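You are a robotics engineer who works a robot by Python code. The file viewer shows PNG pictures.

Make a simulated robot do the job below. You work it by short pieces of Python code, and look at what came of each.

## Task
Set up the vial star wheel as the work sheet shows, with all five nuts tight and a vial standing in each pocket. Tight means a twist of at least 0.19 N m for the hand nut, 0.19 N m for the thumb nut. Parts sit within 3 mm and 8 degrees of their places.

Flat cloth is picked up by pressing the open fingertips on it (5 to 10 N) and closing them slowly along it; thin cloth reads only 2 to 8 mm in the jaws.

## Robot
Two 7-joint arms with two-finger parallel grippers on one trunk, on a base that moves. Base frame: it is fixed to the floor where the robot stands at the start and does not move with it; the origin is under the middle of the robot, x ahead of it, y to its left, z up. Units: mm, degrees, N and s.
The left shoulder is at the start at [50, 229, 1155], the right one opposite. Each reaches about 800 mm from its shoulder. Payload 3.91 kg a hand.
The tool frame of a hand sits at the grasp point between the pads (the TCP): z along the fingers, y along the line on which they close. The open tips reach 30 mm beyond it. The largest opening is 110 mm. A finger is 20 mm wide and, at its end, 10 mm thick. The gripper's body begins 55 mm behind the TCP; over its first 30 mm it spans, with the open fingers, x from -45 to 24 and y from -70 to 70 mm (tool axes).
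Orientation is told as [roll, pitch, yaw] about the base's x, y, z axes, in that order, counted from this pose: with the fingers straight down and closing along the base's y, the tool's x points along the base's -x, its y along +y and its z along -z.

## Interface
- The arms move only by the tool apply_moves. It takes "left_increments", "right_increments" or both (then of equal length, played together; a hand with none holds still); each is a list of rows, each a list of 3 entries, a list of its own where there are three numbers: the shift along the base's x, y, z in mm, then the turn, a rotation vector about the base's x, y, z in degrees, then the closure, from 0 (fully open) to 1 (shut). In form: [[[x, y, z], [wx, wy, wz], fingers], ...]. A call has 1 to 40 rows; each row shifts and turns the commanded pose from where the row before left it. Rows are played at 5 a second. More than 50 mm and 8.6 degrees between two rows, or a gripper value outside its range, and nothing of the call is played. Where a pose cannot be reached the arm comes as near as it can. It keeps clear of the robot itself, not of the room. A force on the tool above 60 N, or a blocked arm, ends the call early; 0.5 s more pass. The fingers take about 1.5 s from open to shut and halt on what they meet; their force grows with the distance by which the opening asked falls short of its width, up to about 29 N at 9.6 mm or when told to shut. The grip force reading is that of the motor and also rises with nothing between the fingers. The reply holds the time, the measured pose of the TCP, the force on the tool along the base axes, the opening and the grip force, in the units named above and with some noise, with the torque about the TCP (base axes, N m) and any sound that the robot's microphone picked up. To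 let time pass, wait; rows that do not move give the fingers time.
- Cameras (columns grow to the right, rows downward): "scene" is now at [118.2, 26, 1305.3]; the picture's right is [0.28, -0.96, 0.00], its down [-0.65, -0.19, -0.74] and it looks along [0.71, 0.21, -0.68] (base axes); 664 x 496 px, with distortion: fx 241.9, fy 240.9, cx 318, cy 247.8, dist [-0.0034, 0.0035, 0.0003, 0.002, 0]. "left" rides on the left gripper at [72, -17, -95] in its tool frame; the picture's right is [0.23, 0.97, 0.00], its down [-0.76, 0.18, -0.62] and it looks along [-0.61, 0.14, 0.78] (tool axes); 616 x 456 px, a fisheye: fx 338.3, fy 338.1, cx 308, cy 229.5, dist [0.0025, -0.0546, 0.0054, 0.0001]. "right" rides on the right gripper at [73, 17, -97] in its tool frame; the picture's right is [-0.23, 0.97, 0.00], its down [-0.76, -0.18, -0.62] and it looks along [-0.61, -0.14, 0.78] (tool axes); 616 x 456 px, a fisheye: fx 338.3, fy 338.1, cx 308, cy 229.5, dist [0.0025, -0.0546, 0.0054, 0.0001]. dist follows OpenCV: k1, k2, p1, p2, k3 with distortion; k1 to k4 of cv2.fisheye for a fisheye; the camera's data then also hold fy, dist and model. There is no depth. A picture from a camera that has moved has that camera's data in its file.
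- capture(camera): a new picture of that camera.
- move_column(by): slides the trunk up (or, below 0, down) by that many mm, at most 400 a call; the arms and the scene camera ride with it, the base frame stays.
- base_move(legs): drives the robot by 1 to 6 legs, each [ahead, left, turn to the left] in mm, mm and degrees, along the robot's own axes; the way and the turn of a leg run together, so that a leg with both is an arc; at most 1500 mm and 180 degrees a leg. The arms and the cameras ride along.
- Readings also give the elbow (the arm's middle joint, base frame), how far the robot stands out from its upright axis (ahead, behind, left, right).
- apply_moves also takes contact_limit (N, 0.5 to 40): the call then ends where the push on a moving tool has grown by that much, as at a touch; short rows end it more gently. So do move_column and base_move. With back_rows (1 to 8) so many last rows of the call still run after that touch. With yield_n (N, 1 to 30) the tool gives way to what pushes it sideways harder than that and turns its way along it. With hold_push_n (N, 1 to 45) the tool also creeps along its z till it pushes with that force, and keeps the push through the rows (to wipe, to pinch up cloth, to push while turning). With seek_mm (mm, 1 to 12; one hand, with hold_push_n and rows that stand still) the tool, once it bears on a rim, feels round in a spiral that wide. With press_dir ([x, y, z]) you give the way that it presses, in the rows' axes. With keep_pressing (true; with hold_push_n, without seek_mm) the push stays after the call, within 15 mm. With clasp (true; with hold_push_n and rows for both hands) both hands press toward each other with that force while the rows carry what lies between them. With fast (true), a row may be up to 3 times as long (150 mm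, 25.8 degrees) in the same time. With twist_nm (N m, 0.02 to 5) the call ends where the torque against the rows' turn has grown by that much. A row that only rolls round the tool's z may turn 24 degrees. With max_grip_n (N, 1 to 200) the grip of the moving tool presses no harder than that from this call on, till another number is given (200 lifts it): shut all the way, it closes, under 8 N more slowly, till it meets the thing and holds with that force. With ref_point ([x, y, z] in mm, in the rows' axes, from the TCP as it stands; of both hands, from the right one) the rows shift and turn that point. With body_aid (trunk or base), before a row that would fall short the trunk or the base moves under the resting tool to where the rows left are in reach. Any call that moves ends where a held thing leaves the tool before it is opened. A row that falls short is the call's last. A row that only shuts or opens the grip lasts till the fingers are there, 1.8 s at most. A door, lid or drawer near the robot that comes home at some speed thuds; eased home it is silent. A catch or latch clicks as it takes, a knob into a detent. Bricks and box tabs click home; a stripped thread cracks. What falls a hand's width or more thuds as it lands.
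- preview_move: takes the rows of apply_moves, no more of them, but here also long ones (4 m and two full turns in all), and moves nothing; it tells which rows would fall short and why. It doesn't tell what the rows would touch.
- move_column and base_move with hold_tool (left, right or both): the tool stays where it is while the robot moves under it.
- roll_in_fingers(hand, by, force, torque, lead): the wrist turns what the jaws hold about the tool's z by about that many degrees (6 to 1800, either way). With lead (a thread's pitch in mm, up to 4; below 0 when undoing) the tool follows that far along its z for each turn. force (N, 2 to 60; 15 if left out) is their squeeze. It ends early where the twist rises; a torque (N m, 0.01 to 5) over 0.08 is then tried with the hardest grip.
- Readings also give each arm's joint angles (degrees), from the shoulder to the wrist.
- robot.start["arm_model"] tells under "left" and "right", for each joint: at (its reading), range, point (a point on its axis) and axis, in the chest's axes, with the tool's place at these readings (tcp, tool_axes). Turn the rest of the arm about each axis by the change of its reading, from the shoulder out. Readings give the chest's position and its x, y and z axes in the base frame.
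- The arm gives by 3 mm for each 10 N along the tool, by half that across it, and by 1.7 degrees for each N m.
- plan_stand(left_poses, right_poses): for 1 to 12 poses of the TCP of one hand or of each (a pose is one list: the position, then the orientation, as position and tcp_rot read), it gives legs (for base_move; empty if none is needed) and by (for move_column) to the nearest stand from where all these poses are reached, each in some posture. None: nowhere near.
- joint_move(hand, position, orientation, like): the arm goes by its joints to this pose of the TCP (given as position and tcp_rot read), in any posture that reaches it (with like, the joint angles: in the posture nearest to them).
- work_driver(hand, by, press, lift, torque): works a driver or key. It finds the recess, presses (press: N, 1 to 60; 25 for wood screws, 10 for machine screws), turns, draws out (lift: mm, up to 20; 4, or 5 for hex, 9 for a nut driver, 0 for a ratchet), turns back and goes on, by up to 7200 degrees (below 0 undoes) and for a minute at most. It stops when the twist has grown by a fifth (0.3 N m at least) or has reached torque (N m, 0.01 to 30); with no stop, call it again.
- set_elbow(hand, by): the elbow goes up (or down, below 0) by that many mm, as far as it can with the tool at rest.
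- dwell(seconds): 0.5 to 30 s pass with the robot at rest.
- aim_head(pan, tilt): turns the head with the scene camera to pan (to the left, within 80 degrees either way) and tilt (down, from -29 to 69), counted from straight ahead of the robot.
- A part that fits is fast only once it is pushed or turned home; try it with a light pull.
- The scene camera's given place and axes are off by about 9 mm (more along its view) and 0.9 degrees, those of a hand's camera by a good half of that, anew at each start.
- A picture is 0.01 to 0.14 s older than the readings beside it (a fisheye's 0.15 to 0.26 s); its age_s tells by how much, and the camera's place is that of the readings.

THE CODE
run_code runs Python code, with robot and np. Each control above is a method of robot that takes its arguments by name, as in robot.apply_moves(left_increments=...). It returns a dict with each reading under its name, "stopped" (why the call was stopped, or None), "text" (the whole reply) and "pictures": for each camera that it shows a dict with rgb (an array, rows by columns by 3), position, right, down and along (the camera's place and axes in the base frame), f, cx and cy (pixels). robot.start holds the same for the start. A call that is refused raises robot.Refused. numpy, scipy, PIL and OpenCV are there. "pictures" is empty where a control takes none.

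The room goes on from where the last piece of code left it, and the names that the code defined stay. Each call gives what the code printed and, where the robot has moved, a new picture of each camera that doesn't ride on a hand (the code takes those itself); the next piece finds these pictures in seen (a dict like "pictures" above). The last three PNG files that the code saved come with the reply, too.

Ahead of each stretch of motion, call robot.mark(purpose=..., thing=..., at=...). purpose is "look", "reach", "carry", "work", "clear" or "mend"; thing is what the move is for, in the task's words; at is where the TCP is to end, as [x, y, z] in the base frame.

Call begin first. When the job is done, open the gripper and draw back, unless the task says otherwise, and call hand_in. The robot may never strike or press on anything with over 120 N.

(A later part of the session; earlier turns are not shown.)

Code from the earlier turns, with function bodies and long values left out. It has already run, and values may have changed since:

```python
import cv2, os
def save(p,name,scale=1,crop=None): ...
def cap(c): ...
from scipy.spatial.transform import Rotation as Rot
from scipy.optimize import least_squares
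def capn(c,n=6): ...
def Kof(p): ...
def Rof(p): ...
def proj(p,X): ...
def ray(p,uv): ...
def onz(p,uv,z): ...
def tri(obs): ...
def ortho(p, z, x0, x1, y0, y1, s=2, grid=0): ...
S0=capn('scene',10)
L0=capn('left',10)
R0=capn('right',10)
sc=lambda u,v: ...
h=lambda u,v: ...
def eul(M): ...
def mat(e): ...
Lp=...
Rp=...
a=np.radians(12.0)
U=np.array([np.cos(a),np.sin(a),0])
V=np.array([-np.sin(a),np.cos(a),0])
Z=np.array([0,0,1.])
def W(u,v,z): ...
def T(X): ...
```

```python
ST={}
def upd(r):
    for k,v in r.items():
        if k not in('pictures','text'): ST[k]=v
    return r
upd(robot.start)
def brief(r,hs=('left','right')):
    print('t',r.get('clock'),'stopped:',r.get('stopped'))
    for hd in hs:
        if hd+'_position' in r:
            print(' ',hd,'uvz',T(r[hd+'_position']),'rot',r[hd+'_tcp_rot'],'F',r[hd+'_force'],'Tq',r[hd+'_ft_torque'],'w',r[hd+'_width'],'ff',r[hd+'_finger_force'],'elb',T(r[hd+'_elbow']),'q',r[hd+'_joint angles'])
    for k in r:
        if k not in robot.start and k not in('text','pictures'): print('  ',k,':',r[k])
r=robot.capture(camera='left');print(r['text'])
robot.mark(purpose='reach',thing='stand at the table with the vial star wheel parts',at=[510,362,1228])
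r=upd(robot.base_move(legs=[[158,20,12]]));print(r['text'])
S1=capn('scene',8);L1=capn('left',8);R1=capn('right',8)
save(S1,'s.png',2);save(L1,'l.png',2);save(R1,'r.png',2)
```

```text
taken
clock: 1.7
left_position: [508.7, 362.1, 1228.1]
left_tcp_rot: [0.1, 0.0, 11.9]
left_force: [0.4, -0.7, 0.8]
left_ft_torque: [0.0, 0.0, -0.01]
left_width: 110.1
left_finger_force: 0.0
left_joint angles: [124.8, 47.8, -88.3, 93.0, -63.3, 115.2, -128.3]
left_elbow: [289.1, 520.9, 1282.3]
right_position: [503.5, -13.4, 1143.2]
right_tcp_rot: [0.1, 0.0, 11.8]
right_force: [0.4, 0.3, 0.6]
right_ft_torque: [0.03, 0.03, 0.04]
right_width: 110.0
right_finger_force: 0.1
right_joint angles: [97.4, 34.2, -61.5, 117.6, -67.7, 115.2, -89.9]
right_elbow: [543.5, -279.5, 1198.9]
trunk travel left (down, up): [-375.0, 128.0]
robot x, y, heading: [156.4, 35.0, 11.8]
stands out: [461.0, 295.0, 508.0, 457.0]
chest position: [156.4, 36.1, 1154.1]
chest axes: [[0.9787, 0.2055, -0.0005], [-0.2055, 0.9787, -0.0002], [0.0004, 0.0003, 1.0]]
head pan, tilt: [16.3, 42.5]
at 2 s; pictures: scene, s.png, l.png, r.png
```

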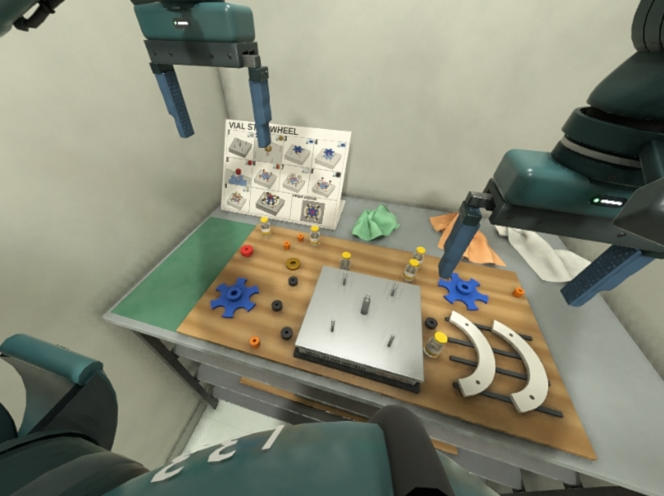

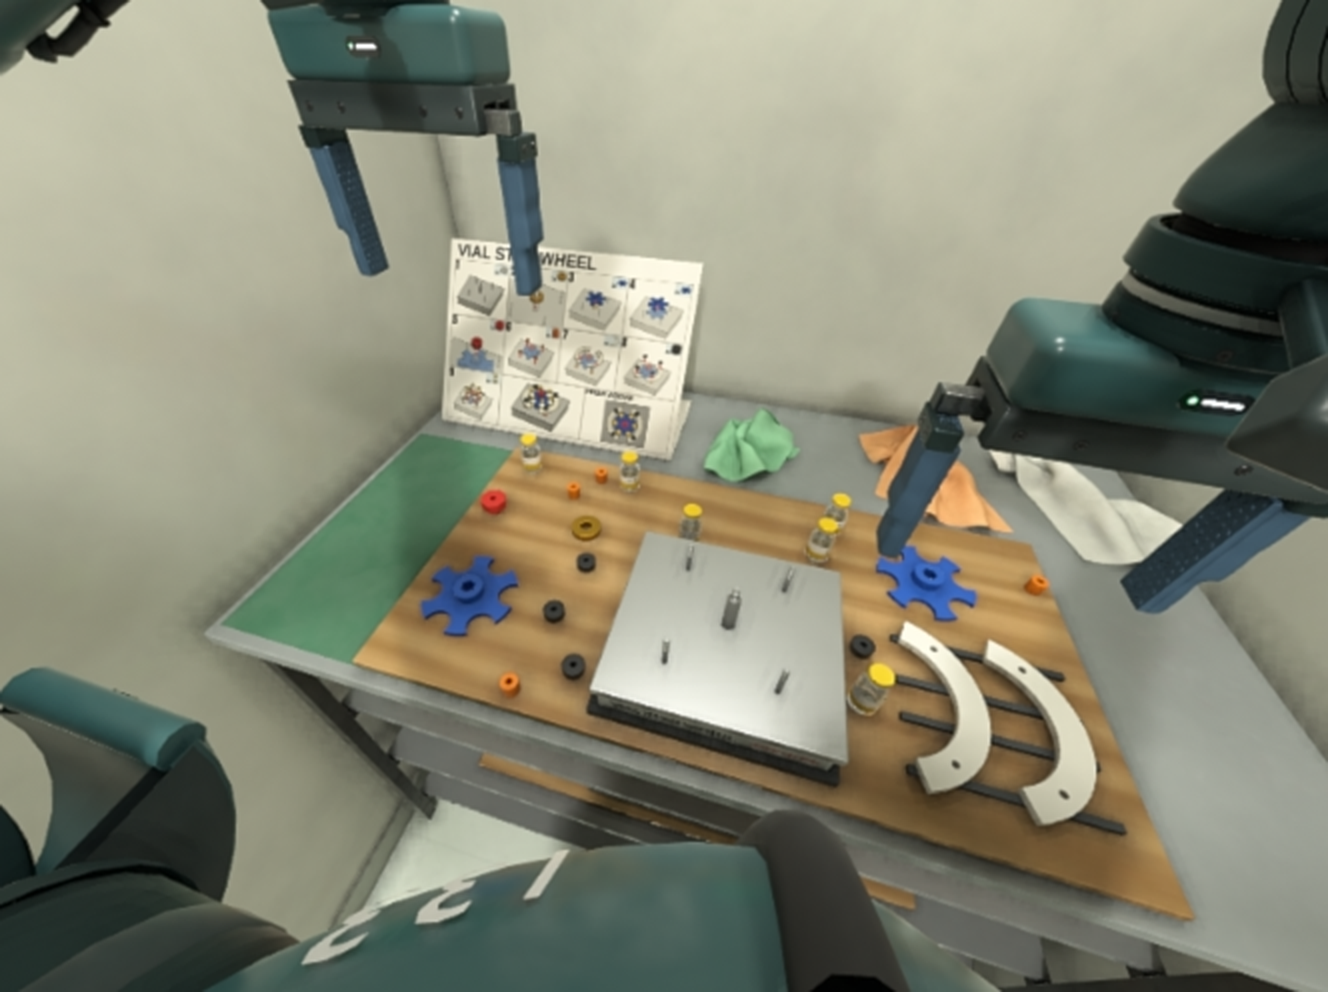

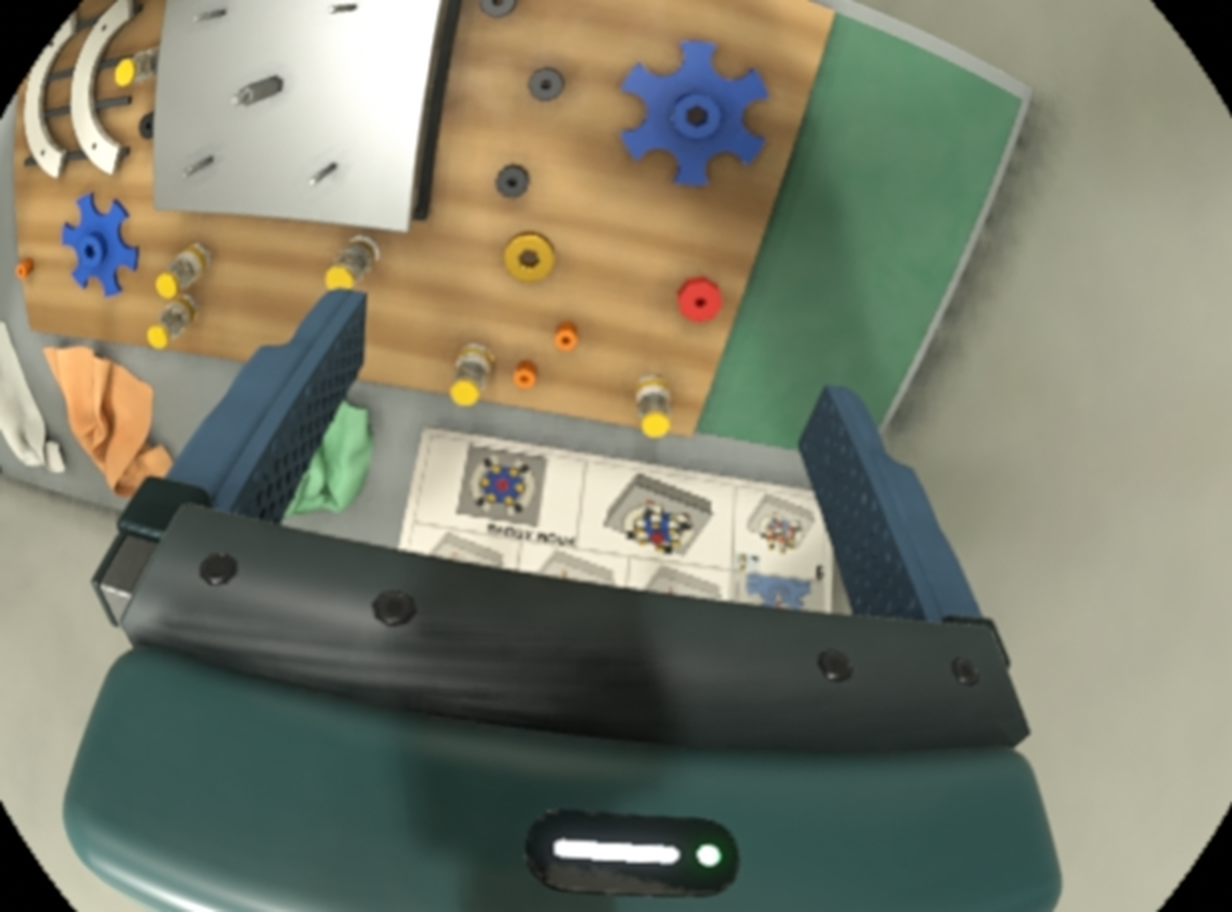

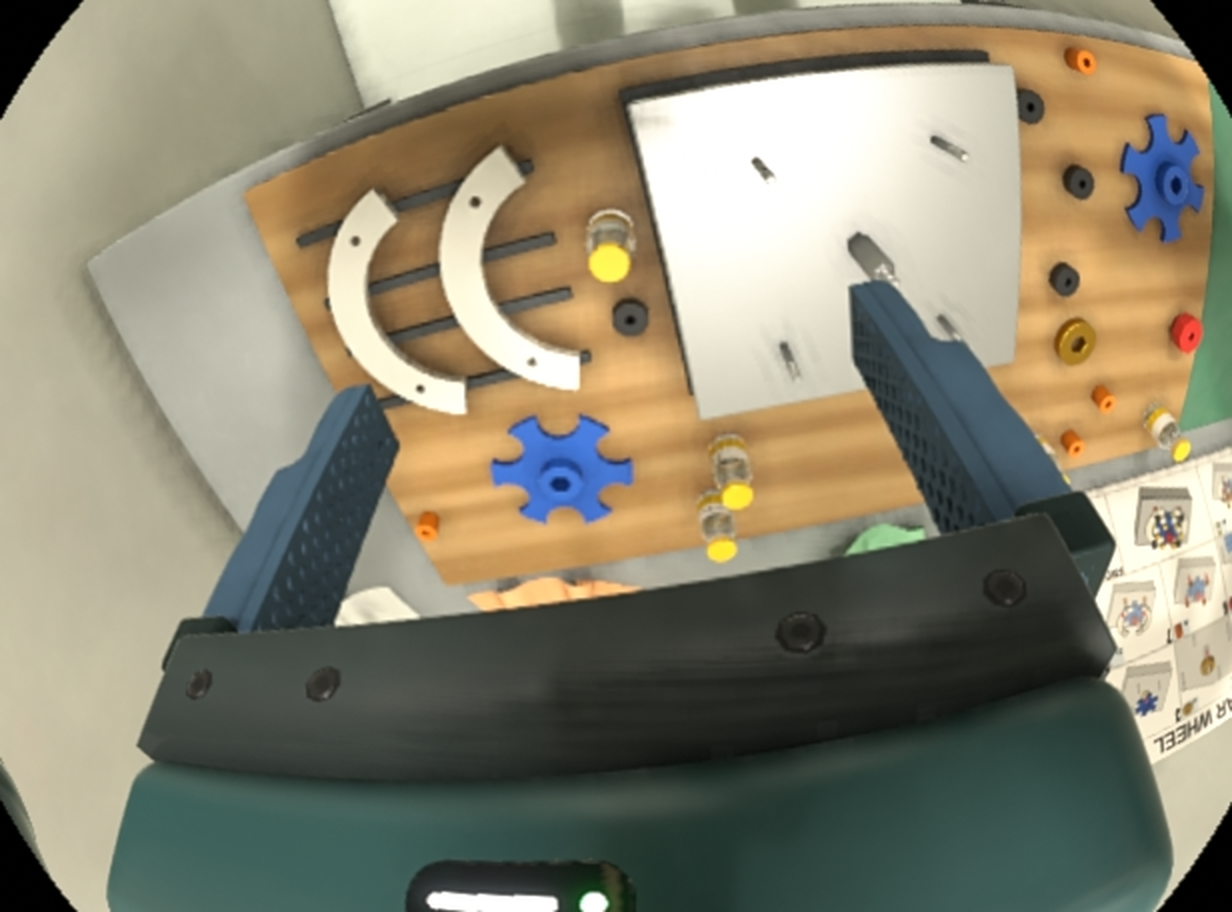

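```python
def Rt(yaw=0,tilt=0,roll=0):  # yaw from table axis u, tilt = fingers leaning ahead
    return mat([roll,-tilt,12+yaw])
def pose(hd): return np.array(ST[hd+'_position'],float),mat(ST[hd+'_tcp_rot'])
GR={'left':0.,'right':0.}
def gw(w): return float(np.clip(1-w/110.,0,1))
def path(hd,wps,v=40.,w=7.5,n=None,start=None,rnd=25.,ease=True):
    """wps: list of (uvz, R or None, closure or None). returns rows"""
    p0,R0_=start if start is not None else pose(hd)
    P=[p0];Rs=[R0_];G=[GR[hd]]
    for p,R,g in wps:
        P.append(W(*p) if p is not None else P[-1]);Rs.append(R if R is not None else Rs[-1]);G.append(G[-1] if g is None else g)
    q=[np.r_[P[0],0,0,0,G[0]]]
    acc=np.zeros(3)
    # dense samples
    dp=[P[0]];dR=[Rs[0]];dg=[G[0]];s=[0.];
    for i in range(1,len(P)):
        rv=Rot.from_matrix(Rs[i]@Rs[i-1].T).as_rotvec()
        c=max(np.linalg.norm(P[i]-P[i-1])/v,np.degrees(np.linalg.norm(rv))/w,1e-3)
        m=max(2,int(c*20))
        for k in range(1,m+1):
            t=k/m;dp.append(P[i-1]*(1-t)+P[i]*t);dR.append(Rot.from_rotvec(rv*t).as_matrix()@Rs[i-1]);dg.append(G[i-1]*(1-t)+G[i]*t);s.append(s[-1]+c/m)
    dp=np.array(dp);s=np.array(s);dg=np.array(dg)
    if rnd and len(P)>2:
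        from scipy.ndimage import uniform_filter1d
        k=int(rnd/v*20);k=min(k,len(dp)-2)
        if k>0:
            ext=np.r_[2*dp[0]-dp[k:0:-1],dp,2*dp[-1]-dp[-2:-k-2:-1]]
            dp=uniform_filter1d(ext,2*k+1,axis=0)[k:-k]
    S=s[-1]
    if n is None: n=max(1,int(np.ceil(S+(1.5 if ease and S>1.0 else 0))))
    wt=np.ones(n)
    if ease and n>=4: wt[0]=.5;wt[-1]=.35;wt[-2]=.75
    elif ease and n>=2: wt[-1]=.55
    ss=np.cumsum(wt)/wt.sum()*S
    rows=[];pp=P[0];RR=Rs[0]
    for x in ss:
        p=np.array([np.interp(x,s,dp[:,j]) for j in range(3)])
        i=min(max(np.searchsorted(s,x),1),len(s)-1);t=np.clip((x-s[i-1])/(s[i]-s[i-1]),0,1)
        R=Rot.from_rotvec(Rot.from_matrix(dR[i]@dR[i-1].T).as_rotvec()*t).as_matrix()@dR[i-1]
        rows.append([(p-pp).tolist(),np.degrees(Rot.from_matrix(R@RR.T).as_rotvec()).tolist(),float(np.clip(np.interp(x,s,dg),0,1))]);pp=p;RR=R
    return rows
def still(g,n=1): return [[[0,0,0],[0,0,0],g] for _ in range(n)]
def play(left=None,right=None,show=True,**kw):
    if left and right:
        n=max(len(left),len(right));left=left+still(left[-1][2],n-len(left));right=right+still(right[-1][2],n-len(right))
    a={}
    if left:a['left_increments']=left
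    if right:a['right_increments']=right
    r=upd(robot.apply_moves(**a,**kw))
    if left:GR['left']=left[-1][2]
    if right:GR['right']=right[-1][2]
    if show: brief(r,[k for k,x in(('left',left),('right',right)) if x])
    return r
def prev(left=None,right=None):
    if left and right:
        n=max(len(left),len(right));left=left+still(left[-1][2],n-len(left));right=right+still(right[-1][2],n-len(right))
    a={}
    if left:a['left_increments']=left
    if right:a['right_increments']=right
    print(robot.preview_move(**a)['text'])
def mark(purpose,thing,uvz): robot.mark(purpose=purpose,thing=thing,at=[float(x) for x in W(*uvz)])
CM={'left':(np.array([72,-17,-95.]),np.array([[0.23,0.97,0],[-.76,.18,-.62],[-.61,.14,.78]]).T),'right':(np.array([73,17,-97.]),np.array([[-0.23,0.97,0],[-.76,-.18,-.62],[-.61,-.14,.78]]).T)}
for hd,p in(('left',L1),('right',R1)):
    P,R=pose(hd);print(hd,R.T@(p['position']-P),'\n',(R.T@Rof(p)).T)
def vcam(hd,uvz,R):
    t,M=CM[hd];M=R@M;p=dict(L1);p.update(position=W(*uvz)+R@t,right=M[:,0],down=M[:,1],along=M[:,2]);return p
sheet=[W(875,140,832),W(875,555,832),W(990,140,1095),W(990,555,1095),W(930,348,965)]
for uvz,R in (((790,335,1070),Rt(-13,38)),((790,340,1060),Rt(-13,42)),((800,340,1050),Rt(-8,45))):
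    p=vcam('left',uvz,R);print(T(p['position']),proj(p,sheet).round().tolist())
prev(left=path('left',[((790,340,1060),Rt(-10,42),0)]))
```

```text
left [ 69.33 -17.01 -95.53] 
 [[ 0.23  0.97  0.  ]
 [-0.76  0.18 -0.62]
 [-0.61  0.14  0.78]]
right [ 72.25  16.18 -97.97] 
 [[-0.23  0.97  0.  ]
 [-0.76 -0.18 -0.62]
 [-0.61 -0.14  0.78]]
[ 673.9   344.36 1100.53] [[162.0, 10.0], [551.0, 58.0], [132.0, 274.0], [521.0, 326.0], [348.0, 152.0]]
[ 672.1   349.77 1082.42] [[156.0, 1.0], [558.0, 54.0], [130.0, 268.0], [516.0, 325.0], [345.0, 149.0]]
[ 680.7   339.6  1066.26] [[139.0, -18.0], [558.0, 57.0], [105.0, 261.0], [499.0, 326.0], [332.0, 144.0]]
every row is in reach
at 2 s; pictures: scene
```

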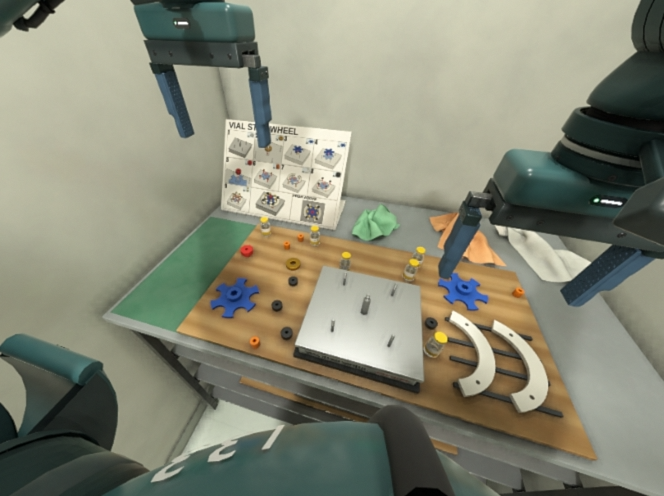

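```python
h1=h
c_=[tri([(S0,sc(540,412)),(S1,h(672,459)),(L1,h(424,430)),(L0,h(587,540))]),tri([(S0,sc(545,64)),(S1,h(702,263)),(R0,h(1157,781)),(R1,h(1152,762))]),tri([(S0,sc(100,397)),(S1,h(443,419))])]
for X,e in c_: print(T(X),e)
def sp(a,b): # a 0..1 left->right, b 0..1 bottom->top
    return W(880+b*105,550-a*415,830+b*265)
def overlay(uvz,R):
    p=vcam('left',uvz,R);im=L1['rgb'].copy()
    for a in np.linspace(0,1,5):
        cv2.polylines(im,[proj(p,[sp(a,b) for b in np.linspace(0,.9,10)]).astype(np.int32)],False,(255,0,0),1)
    for b in (0,.3,.6,.9):
        cv2.polylines(im,[proj(p,[sp(a,b) for a in np.linspace(0,1,20)]).astype(np.int32)],False,(255,0,0),1)
    print(T(p['position']))
    return im
save(np.vstack([np.hstack([overlay((815,310,1085),Rt(-13,52)),overlay((810,320,1075),Rt(-15,50))]),np.hstack([overlay((830,250,970),Rt(-13,32)),overlay((810,240,975),Rt(-8,28))])]),'l.png')
print(robot.capture(camera='left').keys())
```

```text
[884.87 140.11 828.33] [[1.3, -0.6], [1.6, -1.1], [1.7, -3.7], [3.3, 0.4]]
[ 767.2    95.65 1148.69] [[3.3, -0.8], [4.7, 5.7], [21.2, -7.1], [-18.5, 6.5]]
[887.55 569.58 820.99] [[0.3, 0.1], [-0.2, -0.2]]
[ 695.04  320.25 1086.75]
[ 690.6   334.39 1080.91]
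[ 717.63  258.5  1012.41]
[ 700.51  238.22 1025.08]
dict_keys(['stopped', 'text', 'taken', 'pictures'])
at 2 s; pictures: l.png
```

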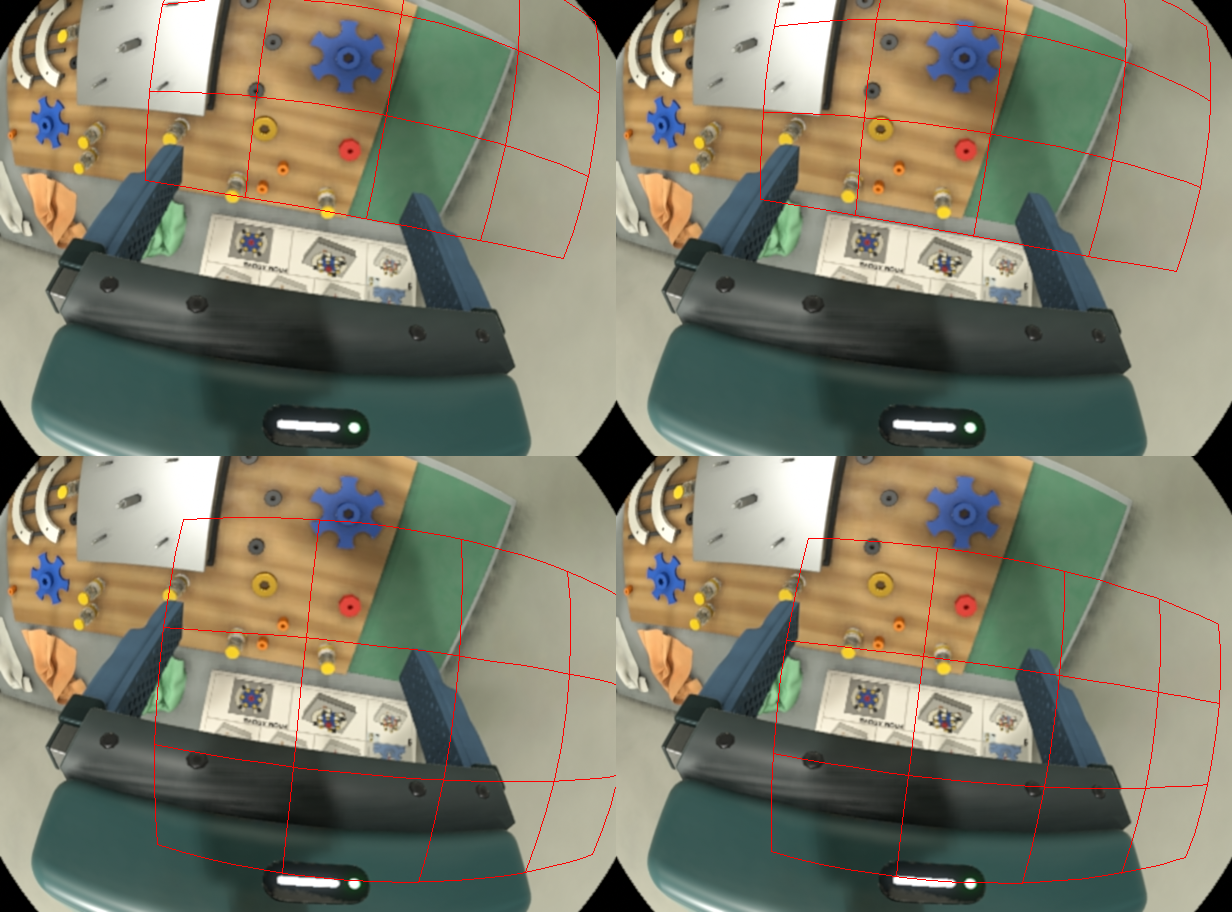

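```python
mark('look','work sheet',(812,316,1080))
r=play(left=path('left',[((812,316,1080),Rt(-14,50),0)]))
L2=capn('left',10)
def unsheet(p,a0,a1,b0,b1,s=3):
    Wd=int((a1-a0)*420*s);H=int((b1-b0)*290*s)
    aa,bb=np.meshgrid(np.linspace(a0,a1,Wd),np.linspace(b1,b0,H))
    X=(880+bb.ravel()*105)[:,None]*U+(550-aa.ravel()*415)[:,None]*V+(830+bb.ravel()*265)[:,None]*Z
    uv=proj(p,X).astype(np.float32)
    return cv2.remap(p['rgb'],uv[:,0].reshape(H,Wd),uv[:,1].reshape(H,Wd),cv2.INTER_LANCZOS4)
save(L2['rgb'][::-1,::-1].copy(),'l.png',2)
save(unsheet(L2,-.08,1.05,.15,1.05,3.2),'s.png')
```

```text
t 4.0 stopped: None
  left uvz [ 812.18  313.28 1081.9 ] rot [0.1, -50.0, -2.1] F [0.0, 0.7, -0.6] Tq [-0.02, -0.03, 0.0] w 110.1 ff 0.0 elb [ 398.79  475.58 1187.2 ] q [100.7, 55.7, -97.0, 84.6, -100.4, 44.6, -158.7]
   left joints allow a turn about the tool's z of : [10.0, -330.0]
at 4 s; pictures: scene, l.png, s.png
```

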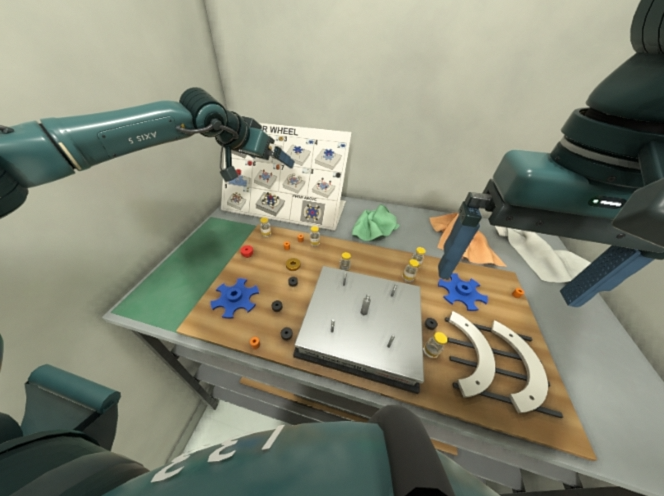

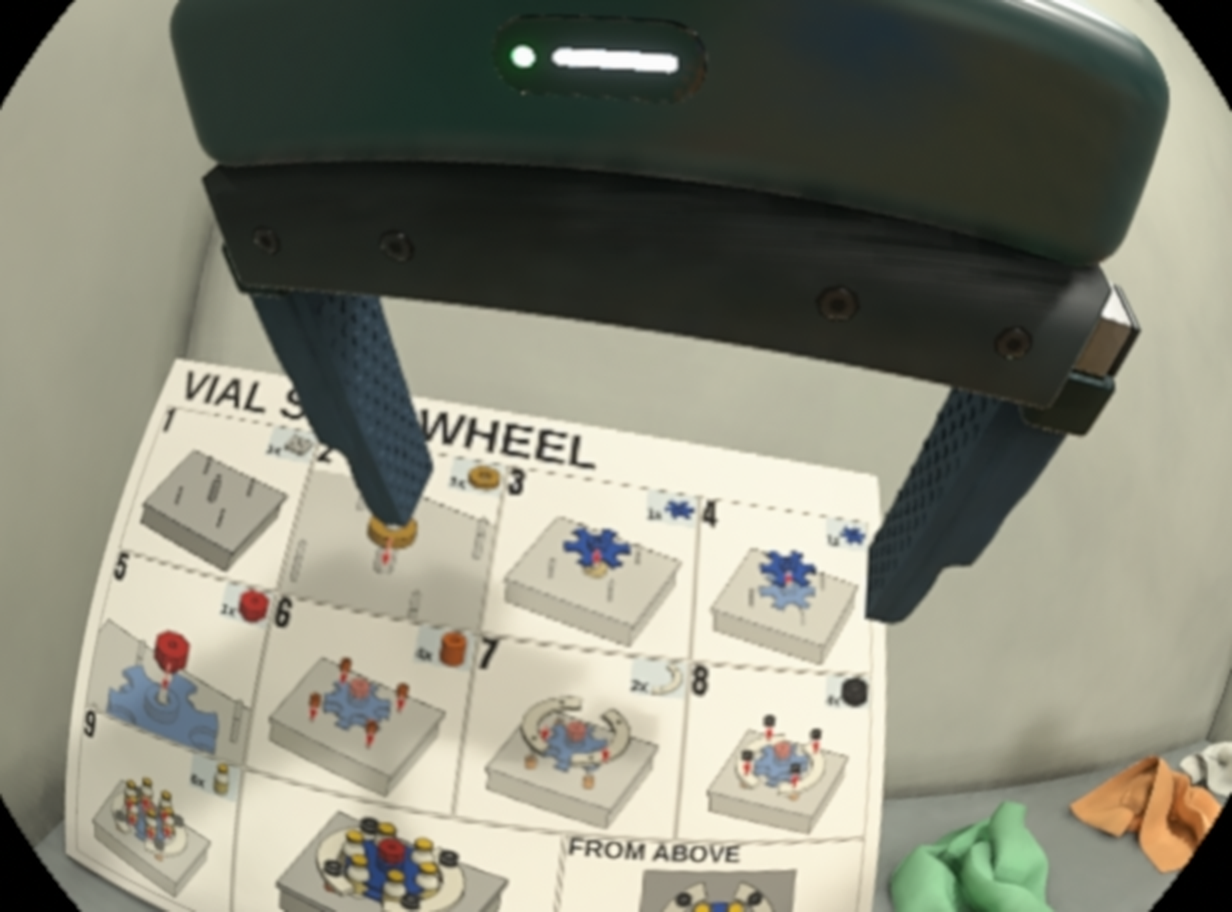

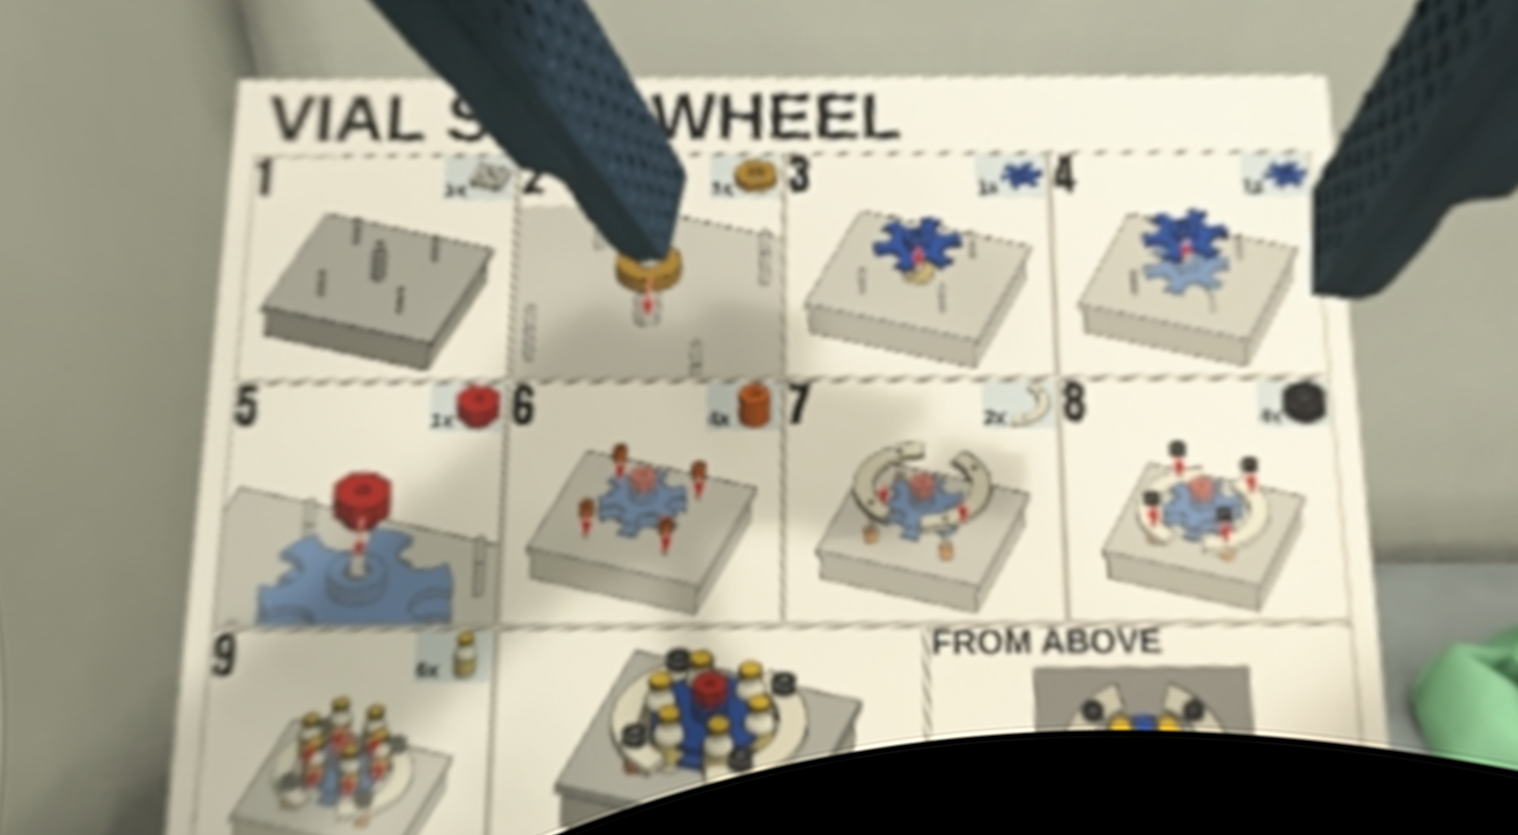

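```python
save(unsheet(L2,.47,1.0,.55,.92,6),'s.png')
AM=robot.start['arm_model']
def fk(hd,q):
    m=AM[hd];R=np.eye(3);t=np.zeros(3);pts=[]
    for i in range(7):
        p=np.array(m['point'][i]);ax=np.array(m['axis'][i]);ax/=np.linalg.norm(ax)
        pts.append(R@p+t)
        Ri=Rot.from_rotvec(ax*np.radians(q[i]-m['at'][i])).as_matrix()
        t=t+R@(p-Ri@p);R=R@Ri
    C=np.array(ST['chest axes']).T;c=np.array(ST['chest position'])
    return C@(R@np.array(m['tcp'])+t)+c,C@R@np.array(m['tool_axes']).T,[C@x+c for x in pts]
p,R,pts=fk('left',ST['left_joint angles']);print(p,ST['left_position'],eul(R),pts[3],ST['left_elbow'])
print(ST['chest position'],ST['robot x, y, heading'])
def ik(hd,uvz,R,q0=None,elb=None):
    m=AM[hd];rg=np.array(m['range']);q0=np.array(ST[hd+'_joint angles'] if q0 is None else q0,float)
    def f(q):
        p,Rr,pts=fk(hd,q);e=[p-W(*uvz),np.degrees(Rot.from_matrix(Rr@R.T).as_rotvec())*3,(q-q0)*.003]
        if elb is not None: e.append([(pts[3][2]-elb)*.05])
        return np.concatenate(e)
    s=least_squares(f,np.clip(q0,rg[:,0]+.1,rg[:,1]-.1),bounds=(rg[:,0],rg[:,1]))
    return s.x.round(0),np.linalg.norm(s.fun[:6]).round(1),T(fk(hd,s.x)[2][3]).round()
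for uvz in((698,204,860),(575,11,960),(468,204,850),(711,365,850)):
    for yaw in(-60,0,60): print(uvz,yaw,ik('left',uvz,Rt(yaw),elb=1150))
for uvz in((727,-211,860),(575,11,960)):
    for yaw in(-90,0,90): print('R',uvz,yaw,ik('right',uvz,Rt(yaw),elb=1150))
```

```text
[ 728.87  476.89 1081.3 ] [729.3, 475.3, 1081.9] [  0.08 -49.93  -2.06] [ 290.99  549.35 1189.  ] [291.2, 548.1, 1187.2]
[155.3, 36.6, 1155.9] [160.5, 37.0, 11.8]
(698, 204, 860) -60 (array([ 103.,   30., -130.,   91.,  -90.,   55., -172.]), np.float64(43.1), array([ 483.,  373., 1204.]))
(698, 204, 860) 0 (array([  90.,   33., -110.,   78.,  -85.,   70., -136.]), np.float64(0.0), array([ 480.,  386., 1150.]))
(698, 204, 860) 60 (array([  90.,   33., -110.,   78.,  -85.,   70.,  -76.]), np.float64(0.0), array([ 480.,  386., 1150.]))
(575, 11, 960) -60 (array([  89.,   17.,  -90.,   99.,  -91.,   90., -158.]), np.float64(0.0), array([ 512.,  305., 1150.]))
(575, 11, 960) 0 (array([ 89.,  17., -90.,  99., -91.,  90., -98.]), np.float64(0.0), array([ 512.,  305., 1150.]))
(575, 11, 960) 60 (array([ 89.,  17., -90.,  99., -91.,  90., -38.]), np.float64(0.0), array([ 512.,  305., 1150.]))
(468, 204, 850) -60 (array([  91.,   55., -118.,  132., -109.,   70., -160.]), np.float64(0.0), array([ 403.,  476., 1150.]))
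(468, 204, 850) 0 (array([  91.,   55., -118.,  132., -109.,   70., -100.]), np.float64(0.0), array([ 403.,  476., 1150.]))
(468, 204, 850) 60 (array([  91.,   55., -118.,  132., -109.,   70.,  -40.]), np.float64(0.0), array([ 403.,  476., 1150.]))
(711, 365, 850) -60 (array([ 109.,   41., -147.,   92., -102.,   43., -172.]), np.float64(75.7), array([ 442.,  429., 1219.]))
(711, 365, 850) 0 (array([  91.,   45., -115.,   67.,  -79.,   68., -160.]), np.float64(0.0), array([ 441.,  440., 1150.]))
(711, 365, 850) 60 (array([  91.,   45., -115.,   67.,  -79.,   68., -100.]), np.float64(0.0), array([ 441.,  440., 1150.]))
R (727, -211, 860) -90 (array([  90.,   30., -112.,   68.,  -81.,   70.,  -54.]), np.float64(0.0), array([ 488., -363., 1150.]))
R (727, -211, 860) 0 (array([  90.,   30., -112.,   68.,  -81.,   70., -144.]), np.float64(0.0), array([ 488., -363., 1150.]))
R (727, -211, 860) 90 (array([ 110.,   24., -147.,   97., -112.,   36., -172.]), np.float64(90.2), array([ 484., -344., 1238.]))
R (575, 11, 960) -90 (array([ 89.,  14., -90.,  97., -91.,  90.,  -8.]), np.float64(0.0), array([ 514., -283., 1150.]))
R (575, 11, 960) 0 (array([ 89.,  14., -90.,  97., -91.,  90., -98.]), np.float64(0.0), array([ 514., -283., 1150.]))
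R (575, 11, 960) 90 (array([  99.,   14., -101.,  104.,  -90.,   80., -172.]), np.float64(34.8), array([ 512., -280., 1199.]))
at 4 s; pictures: s.png
```

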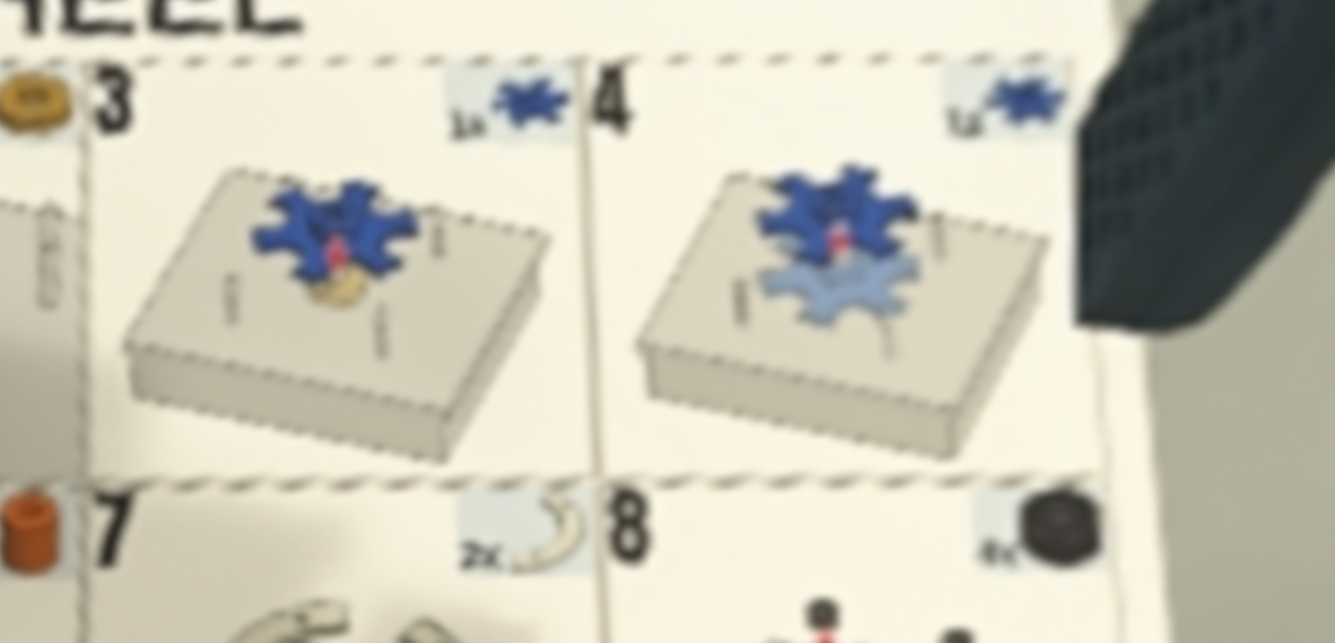

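```python
VW={'S0':('scene',S0),'S1':('scene',S1),'L0':('left',L0),'L1':('left',L1),'L2':('left',L2),'R0':('right',R0),'R1':('right',R1)}
mark('reach','brass ring',(698,204,860))
r=play(left=path('left',[((785,235,985),Rt(-6,26),0.0)]))
L3=capn('left',10);VW['L3']=('left',L3)
save(L3['rgb'][::-1,::-1].copy(),'l.png',2)
save(unsheet(L3,.2,1.05,-.05,.4,4.2),'s.png')
print(ST['chest position'],ST['robot x, y, heading'])
P,R=pose('left');print(R.T@(L3['position']-P))
```

```text
t 5.5 stopped: None
  left uvz [784.78 236.3  983.9 ] rot [0.1, -26.3, 5.8] F [0.3, -0.1, -0.4] Tq [0.01, 0.02, 0.0] w 110.1 ff 0.1 elb [ 456.6   416.16 1187.7 ] q [99.3, 40.4, -104.3, 80.6, -97.4, 61.5, -142.5]
   left joints allow a turn about the tool's z of : [30.0, -320.0]
[155.4, 36.2, 1152.4] [160.5, 37.0, 11.8]
[ 70.03 -15.46 -93.98]
at 5 s; pictures: scene, l.png, s.png
```

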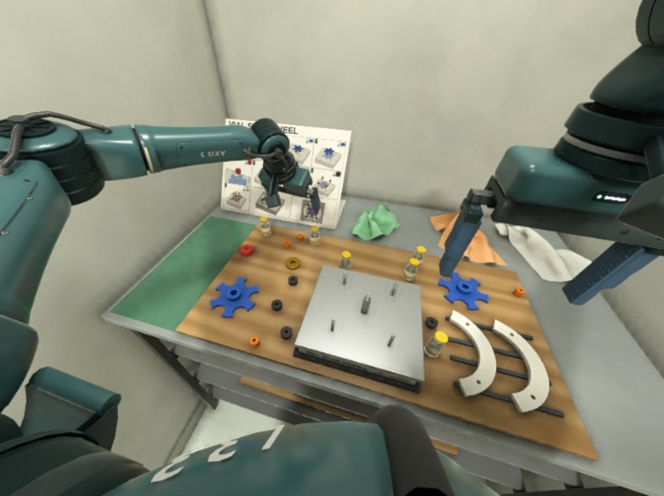

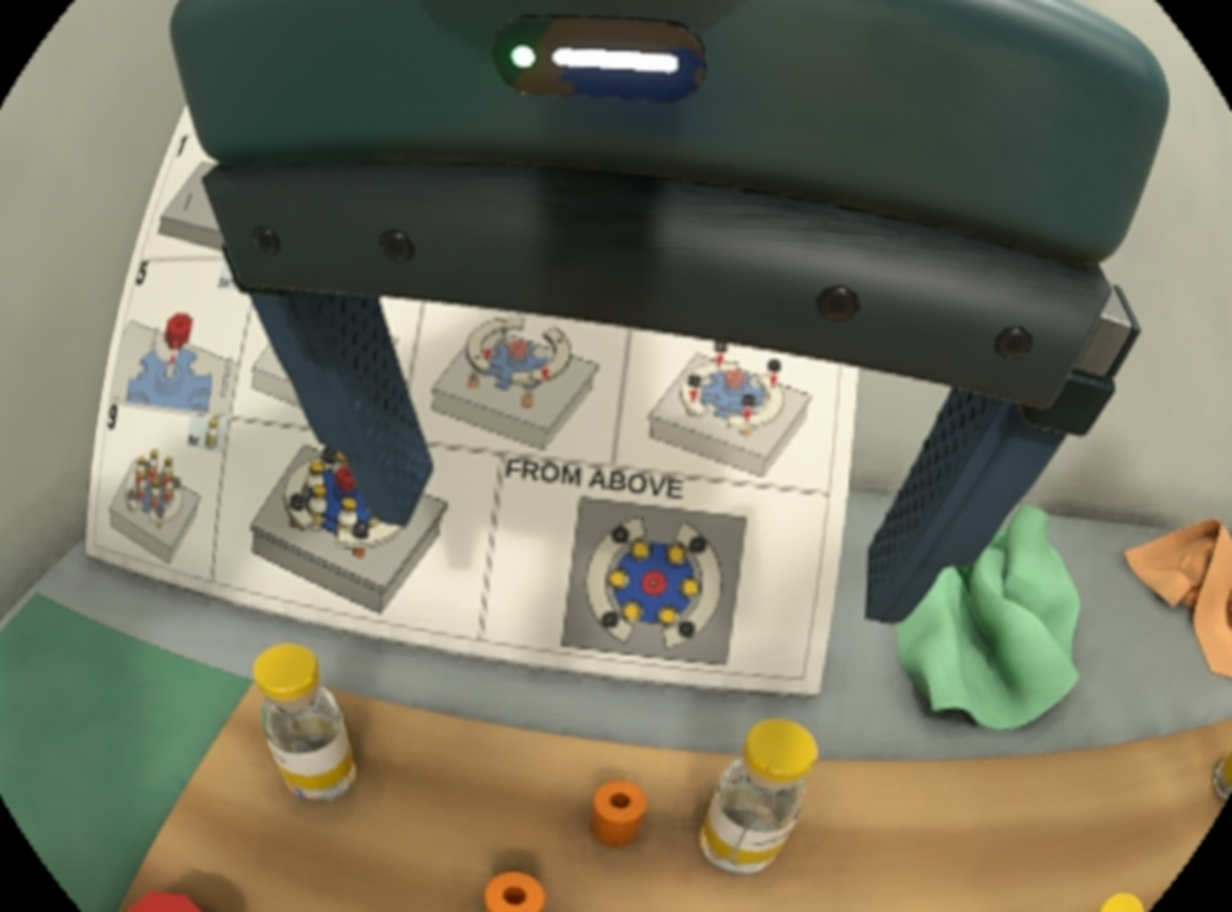

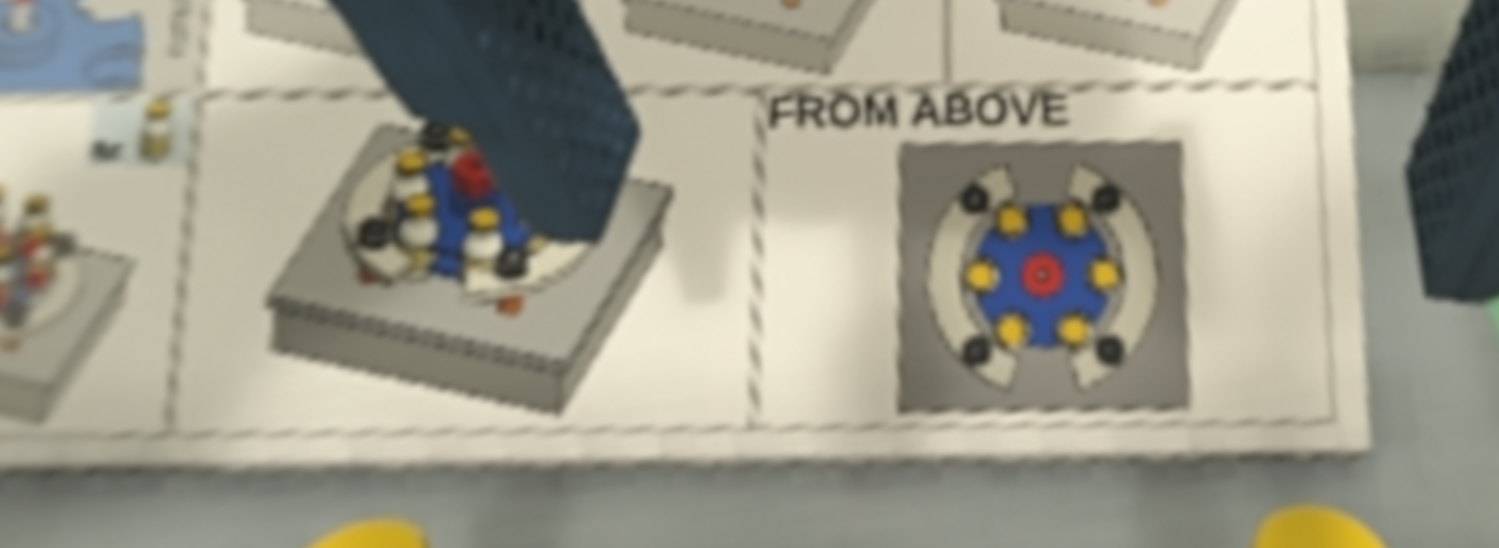

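```python
for i in range(4):
    p=cap('left');print(T(p['position']),p['along'].round(4).tolist(),p['age_s'])
r=upd(robot.dwell(seconds=.5));brief(r);print(ST['chest position'],ST['robot x, y, heading'])
for hd in('left','right'):
    p=cap(hd);P,R=pose(hd);print(T(p['position']),R.T@(p['position']-P),(R.T@Rof(p)).T.round(4).tolist())
```

```text
[ 679.29  232.04 1037.1 ] [0.8709, 0.231, -0.4338] 0.169
[ 679.29  232.04 1037.1 ] [0.8709, 0.231, -0.4338] 0.169
[ 679.29  232.04 1037.1 ] [0.8709, 0.231, -0.4338] 0.169
[ 679.29  232.04 1037.1 ] [0.8709, 0.231, -0.4338] 0.169
t 6.0 stopped: None
  left uvz [785.23 236.51 984.2 ] rot [0.0, -26.3, 5.8] F [-0.5, -0.7, 0.1] Tq [0.01, -0.04, 0.0] w 110.1 ff 0.1 elb [ 456.6   416.16 1187.7 ] q [99.2, 40.4, -104.3, 80.5, -97.4, 61.5, -142.6]
  right uvz [ 489.91 -117.83 1143.4 ] rot [0.1, 0.0, 11.8] F [0.2, -0.3, 0.5] Tq [-0.01, 0.0, -0.02] w 110.0 ff 0.1 elb [ 471.02 -384.64 1196.1 ] q [97.7, 34.0, -61.3, 117.2, -67.4, 115.4, -89.9]
   left_mean force : [-0.12, 0.0, -0.24]
   right_mean force : [-0.26, -0.1, 0.04]
[155.5, 36.2, 1152.4] [160.5, 37.0, 11.8]
[ 679.64  232.27 1037.3 ] [ 70.17 -15.62 -93.91] [[0.2269, 0.9739, -0.0004], [-0.7624, 0.1774, -0.6223], [-0.606, 0.1415, 0.7828]]
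[ 417.79 -101.69 1241.3 ] [ 72.17  16.07 -97.87] [[-0.2277, 0.9737, 0.0003], [-0.7615, -0.1779, -0.6233], [-0.6069, -0.1422, 0.782]]
at 6 s; pictures: scene
```

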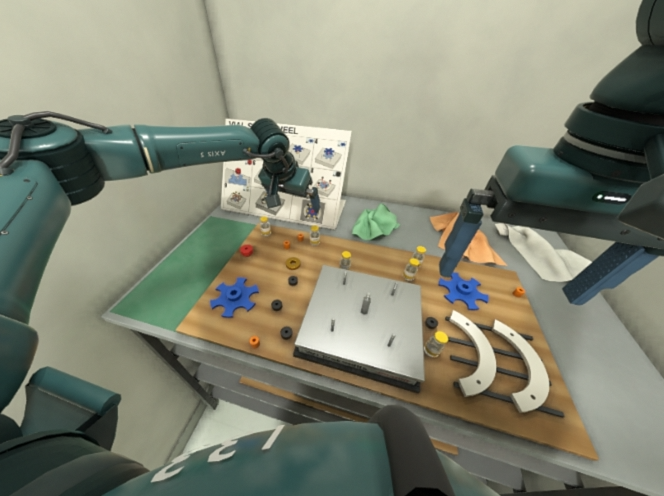

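```python
TP={'L0':(np.array([412.7,245.6,1228.4]),mat([0,0,-.1])),'R0':(np.array([332,-120.1,1143.4]),mat([.1,0,0])),
'L1':(np.array([508.7,362.1,1228.1]),mat([.1,0,11.9])),'R1':(np.array([503.5,-13.4,1143.2]),mat([.1,0,11.8])),
'L2':(np.array([729.3,475.3,1081.9]),mat([.1,-50,-2.1])),'L3':(W(784.78,236.3,983.9),mat([.1,-26.3,5.8]))}
def view(hd,name,n=4):
    p=capn(hd,n);VW[name]=(hd,p)
    if hd!='scene':
        TP[name]=pose(hd);P,R=TP[name];p['width']=ST[hd+'_width'];print(name,'cam in tool',R.T@(p['position']-P))
    return p
def up(p): return p['rgb'][::-1,::-1].copy()
mark('reach','brass ring',(698,204,860))
r=play(left=path('left',[((700,204,915),Rt(0,0),gw(62))]))
L4=view('left','L4')
a_=cap('left')['rgb'].astype(float);b_=cap('left')['rgb'].astype(float);print('noise',(a_-b_).std())
save(L4,'l.png',2)
```

```text
t 7.6 stopped: None
  left uvz [698.2  204.61 915.  ] rot [0.1, 0.2, 12.1] F [0.2, -0.8, -0.2] Tq [-0.04, -0.02, 0.01] w 62.7 ff 0.0 elb [ 474.82  396.54 1164.7 ] q [94.1, 35.2, -105.5, 80.1, -84.2, 77.9, -135.9]
   left joints allow a turn about the tool's z of : [30.0, -310.0]
L4 cam in tool [ 68.9  -15.82 -93.89]
noise 1.485897240612557
at 8 s; pictures: scene, l.png
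```

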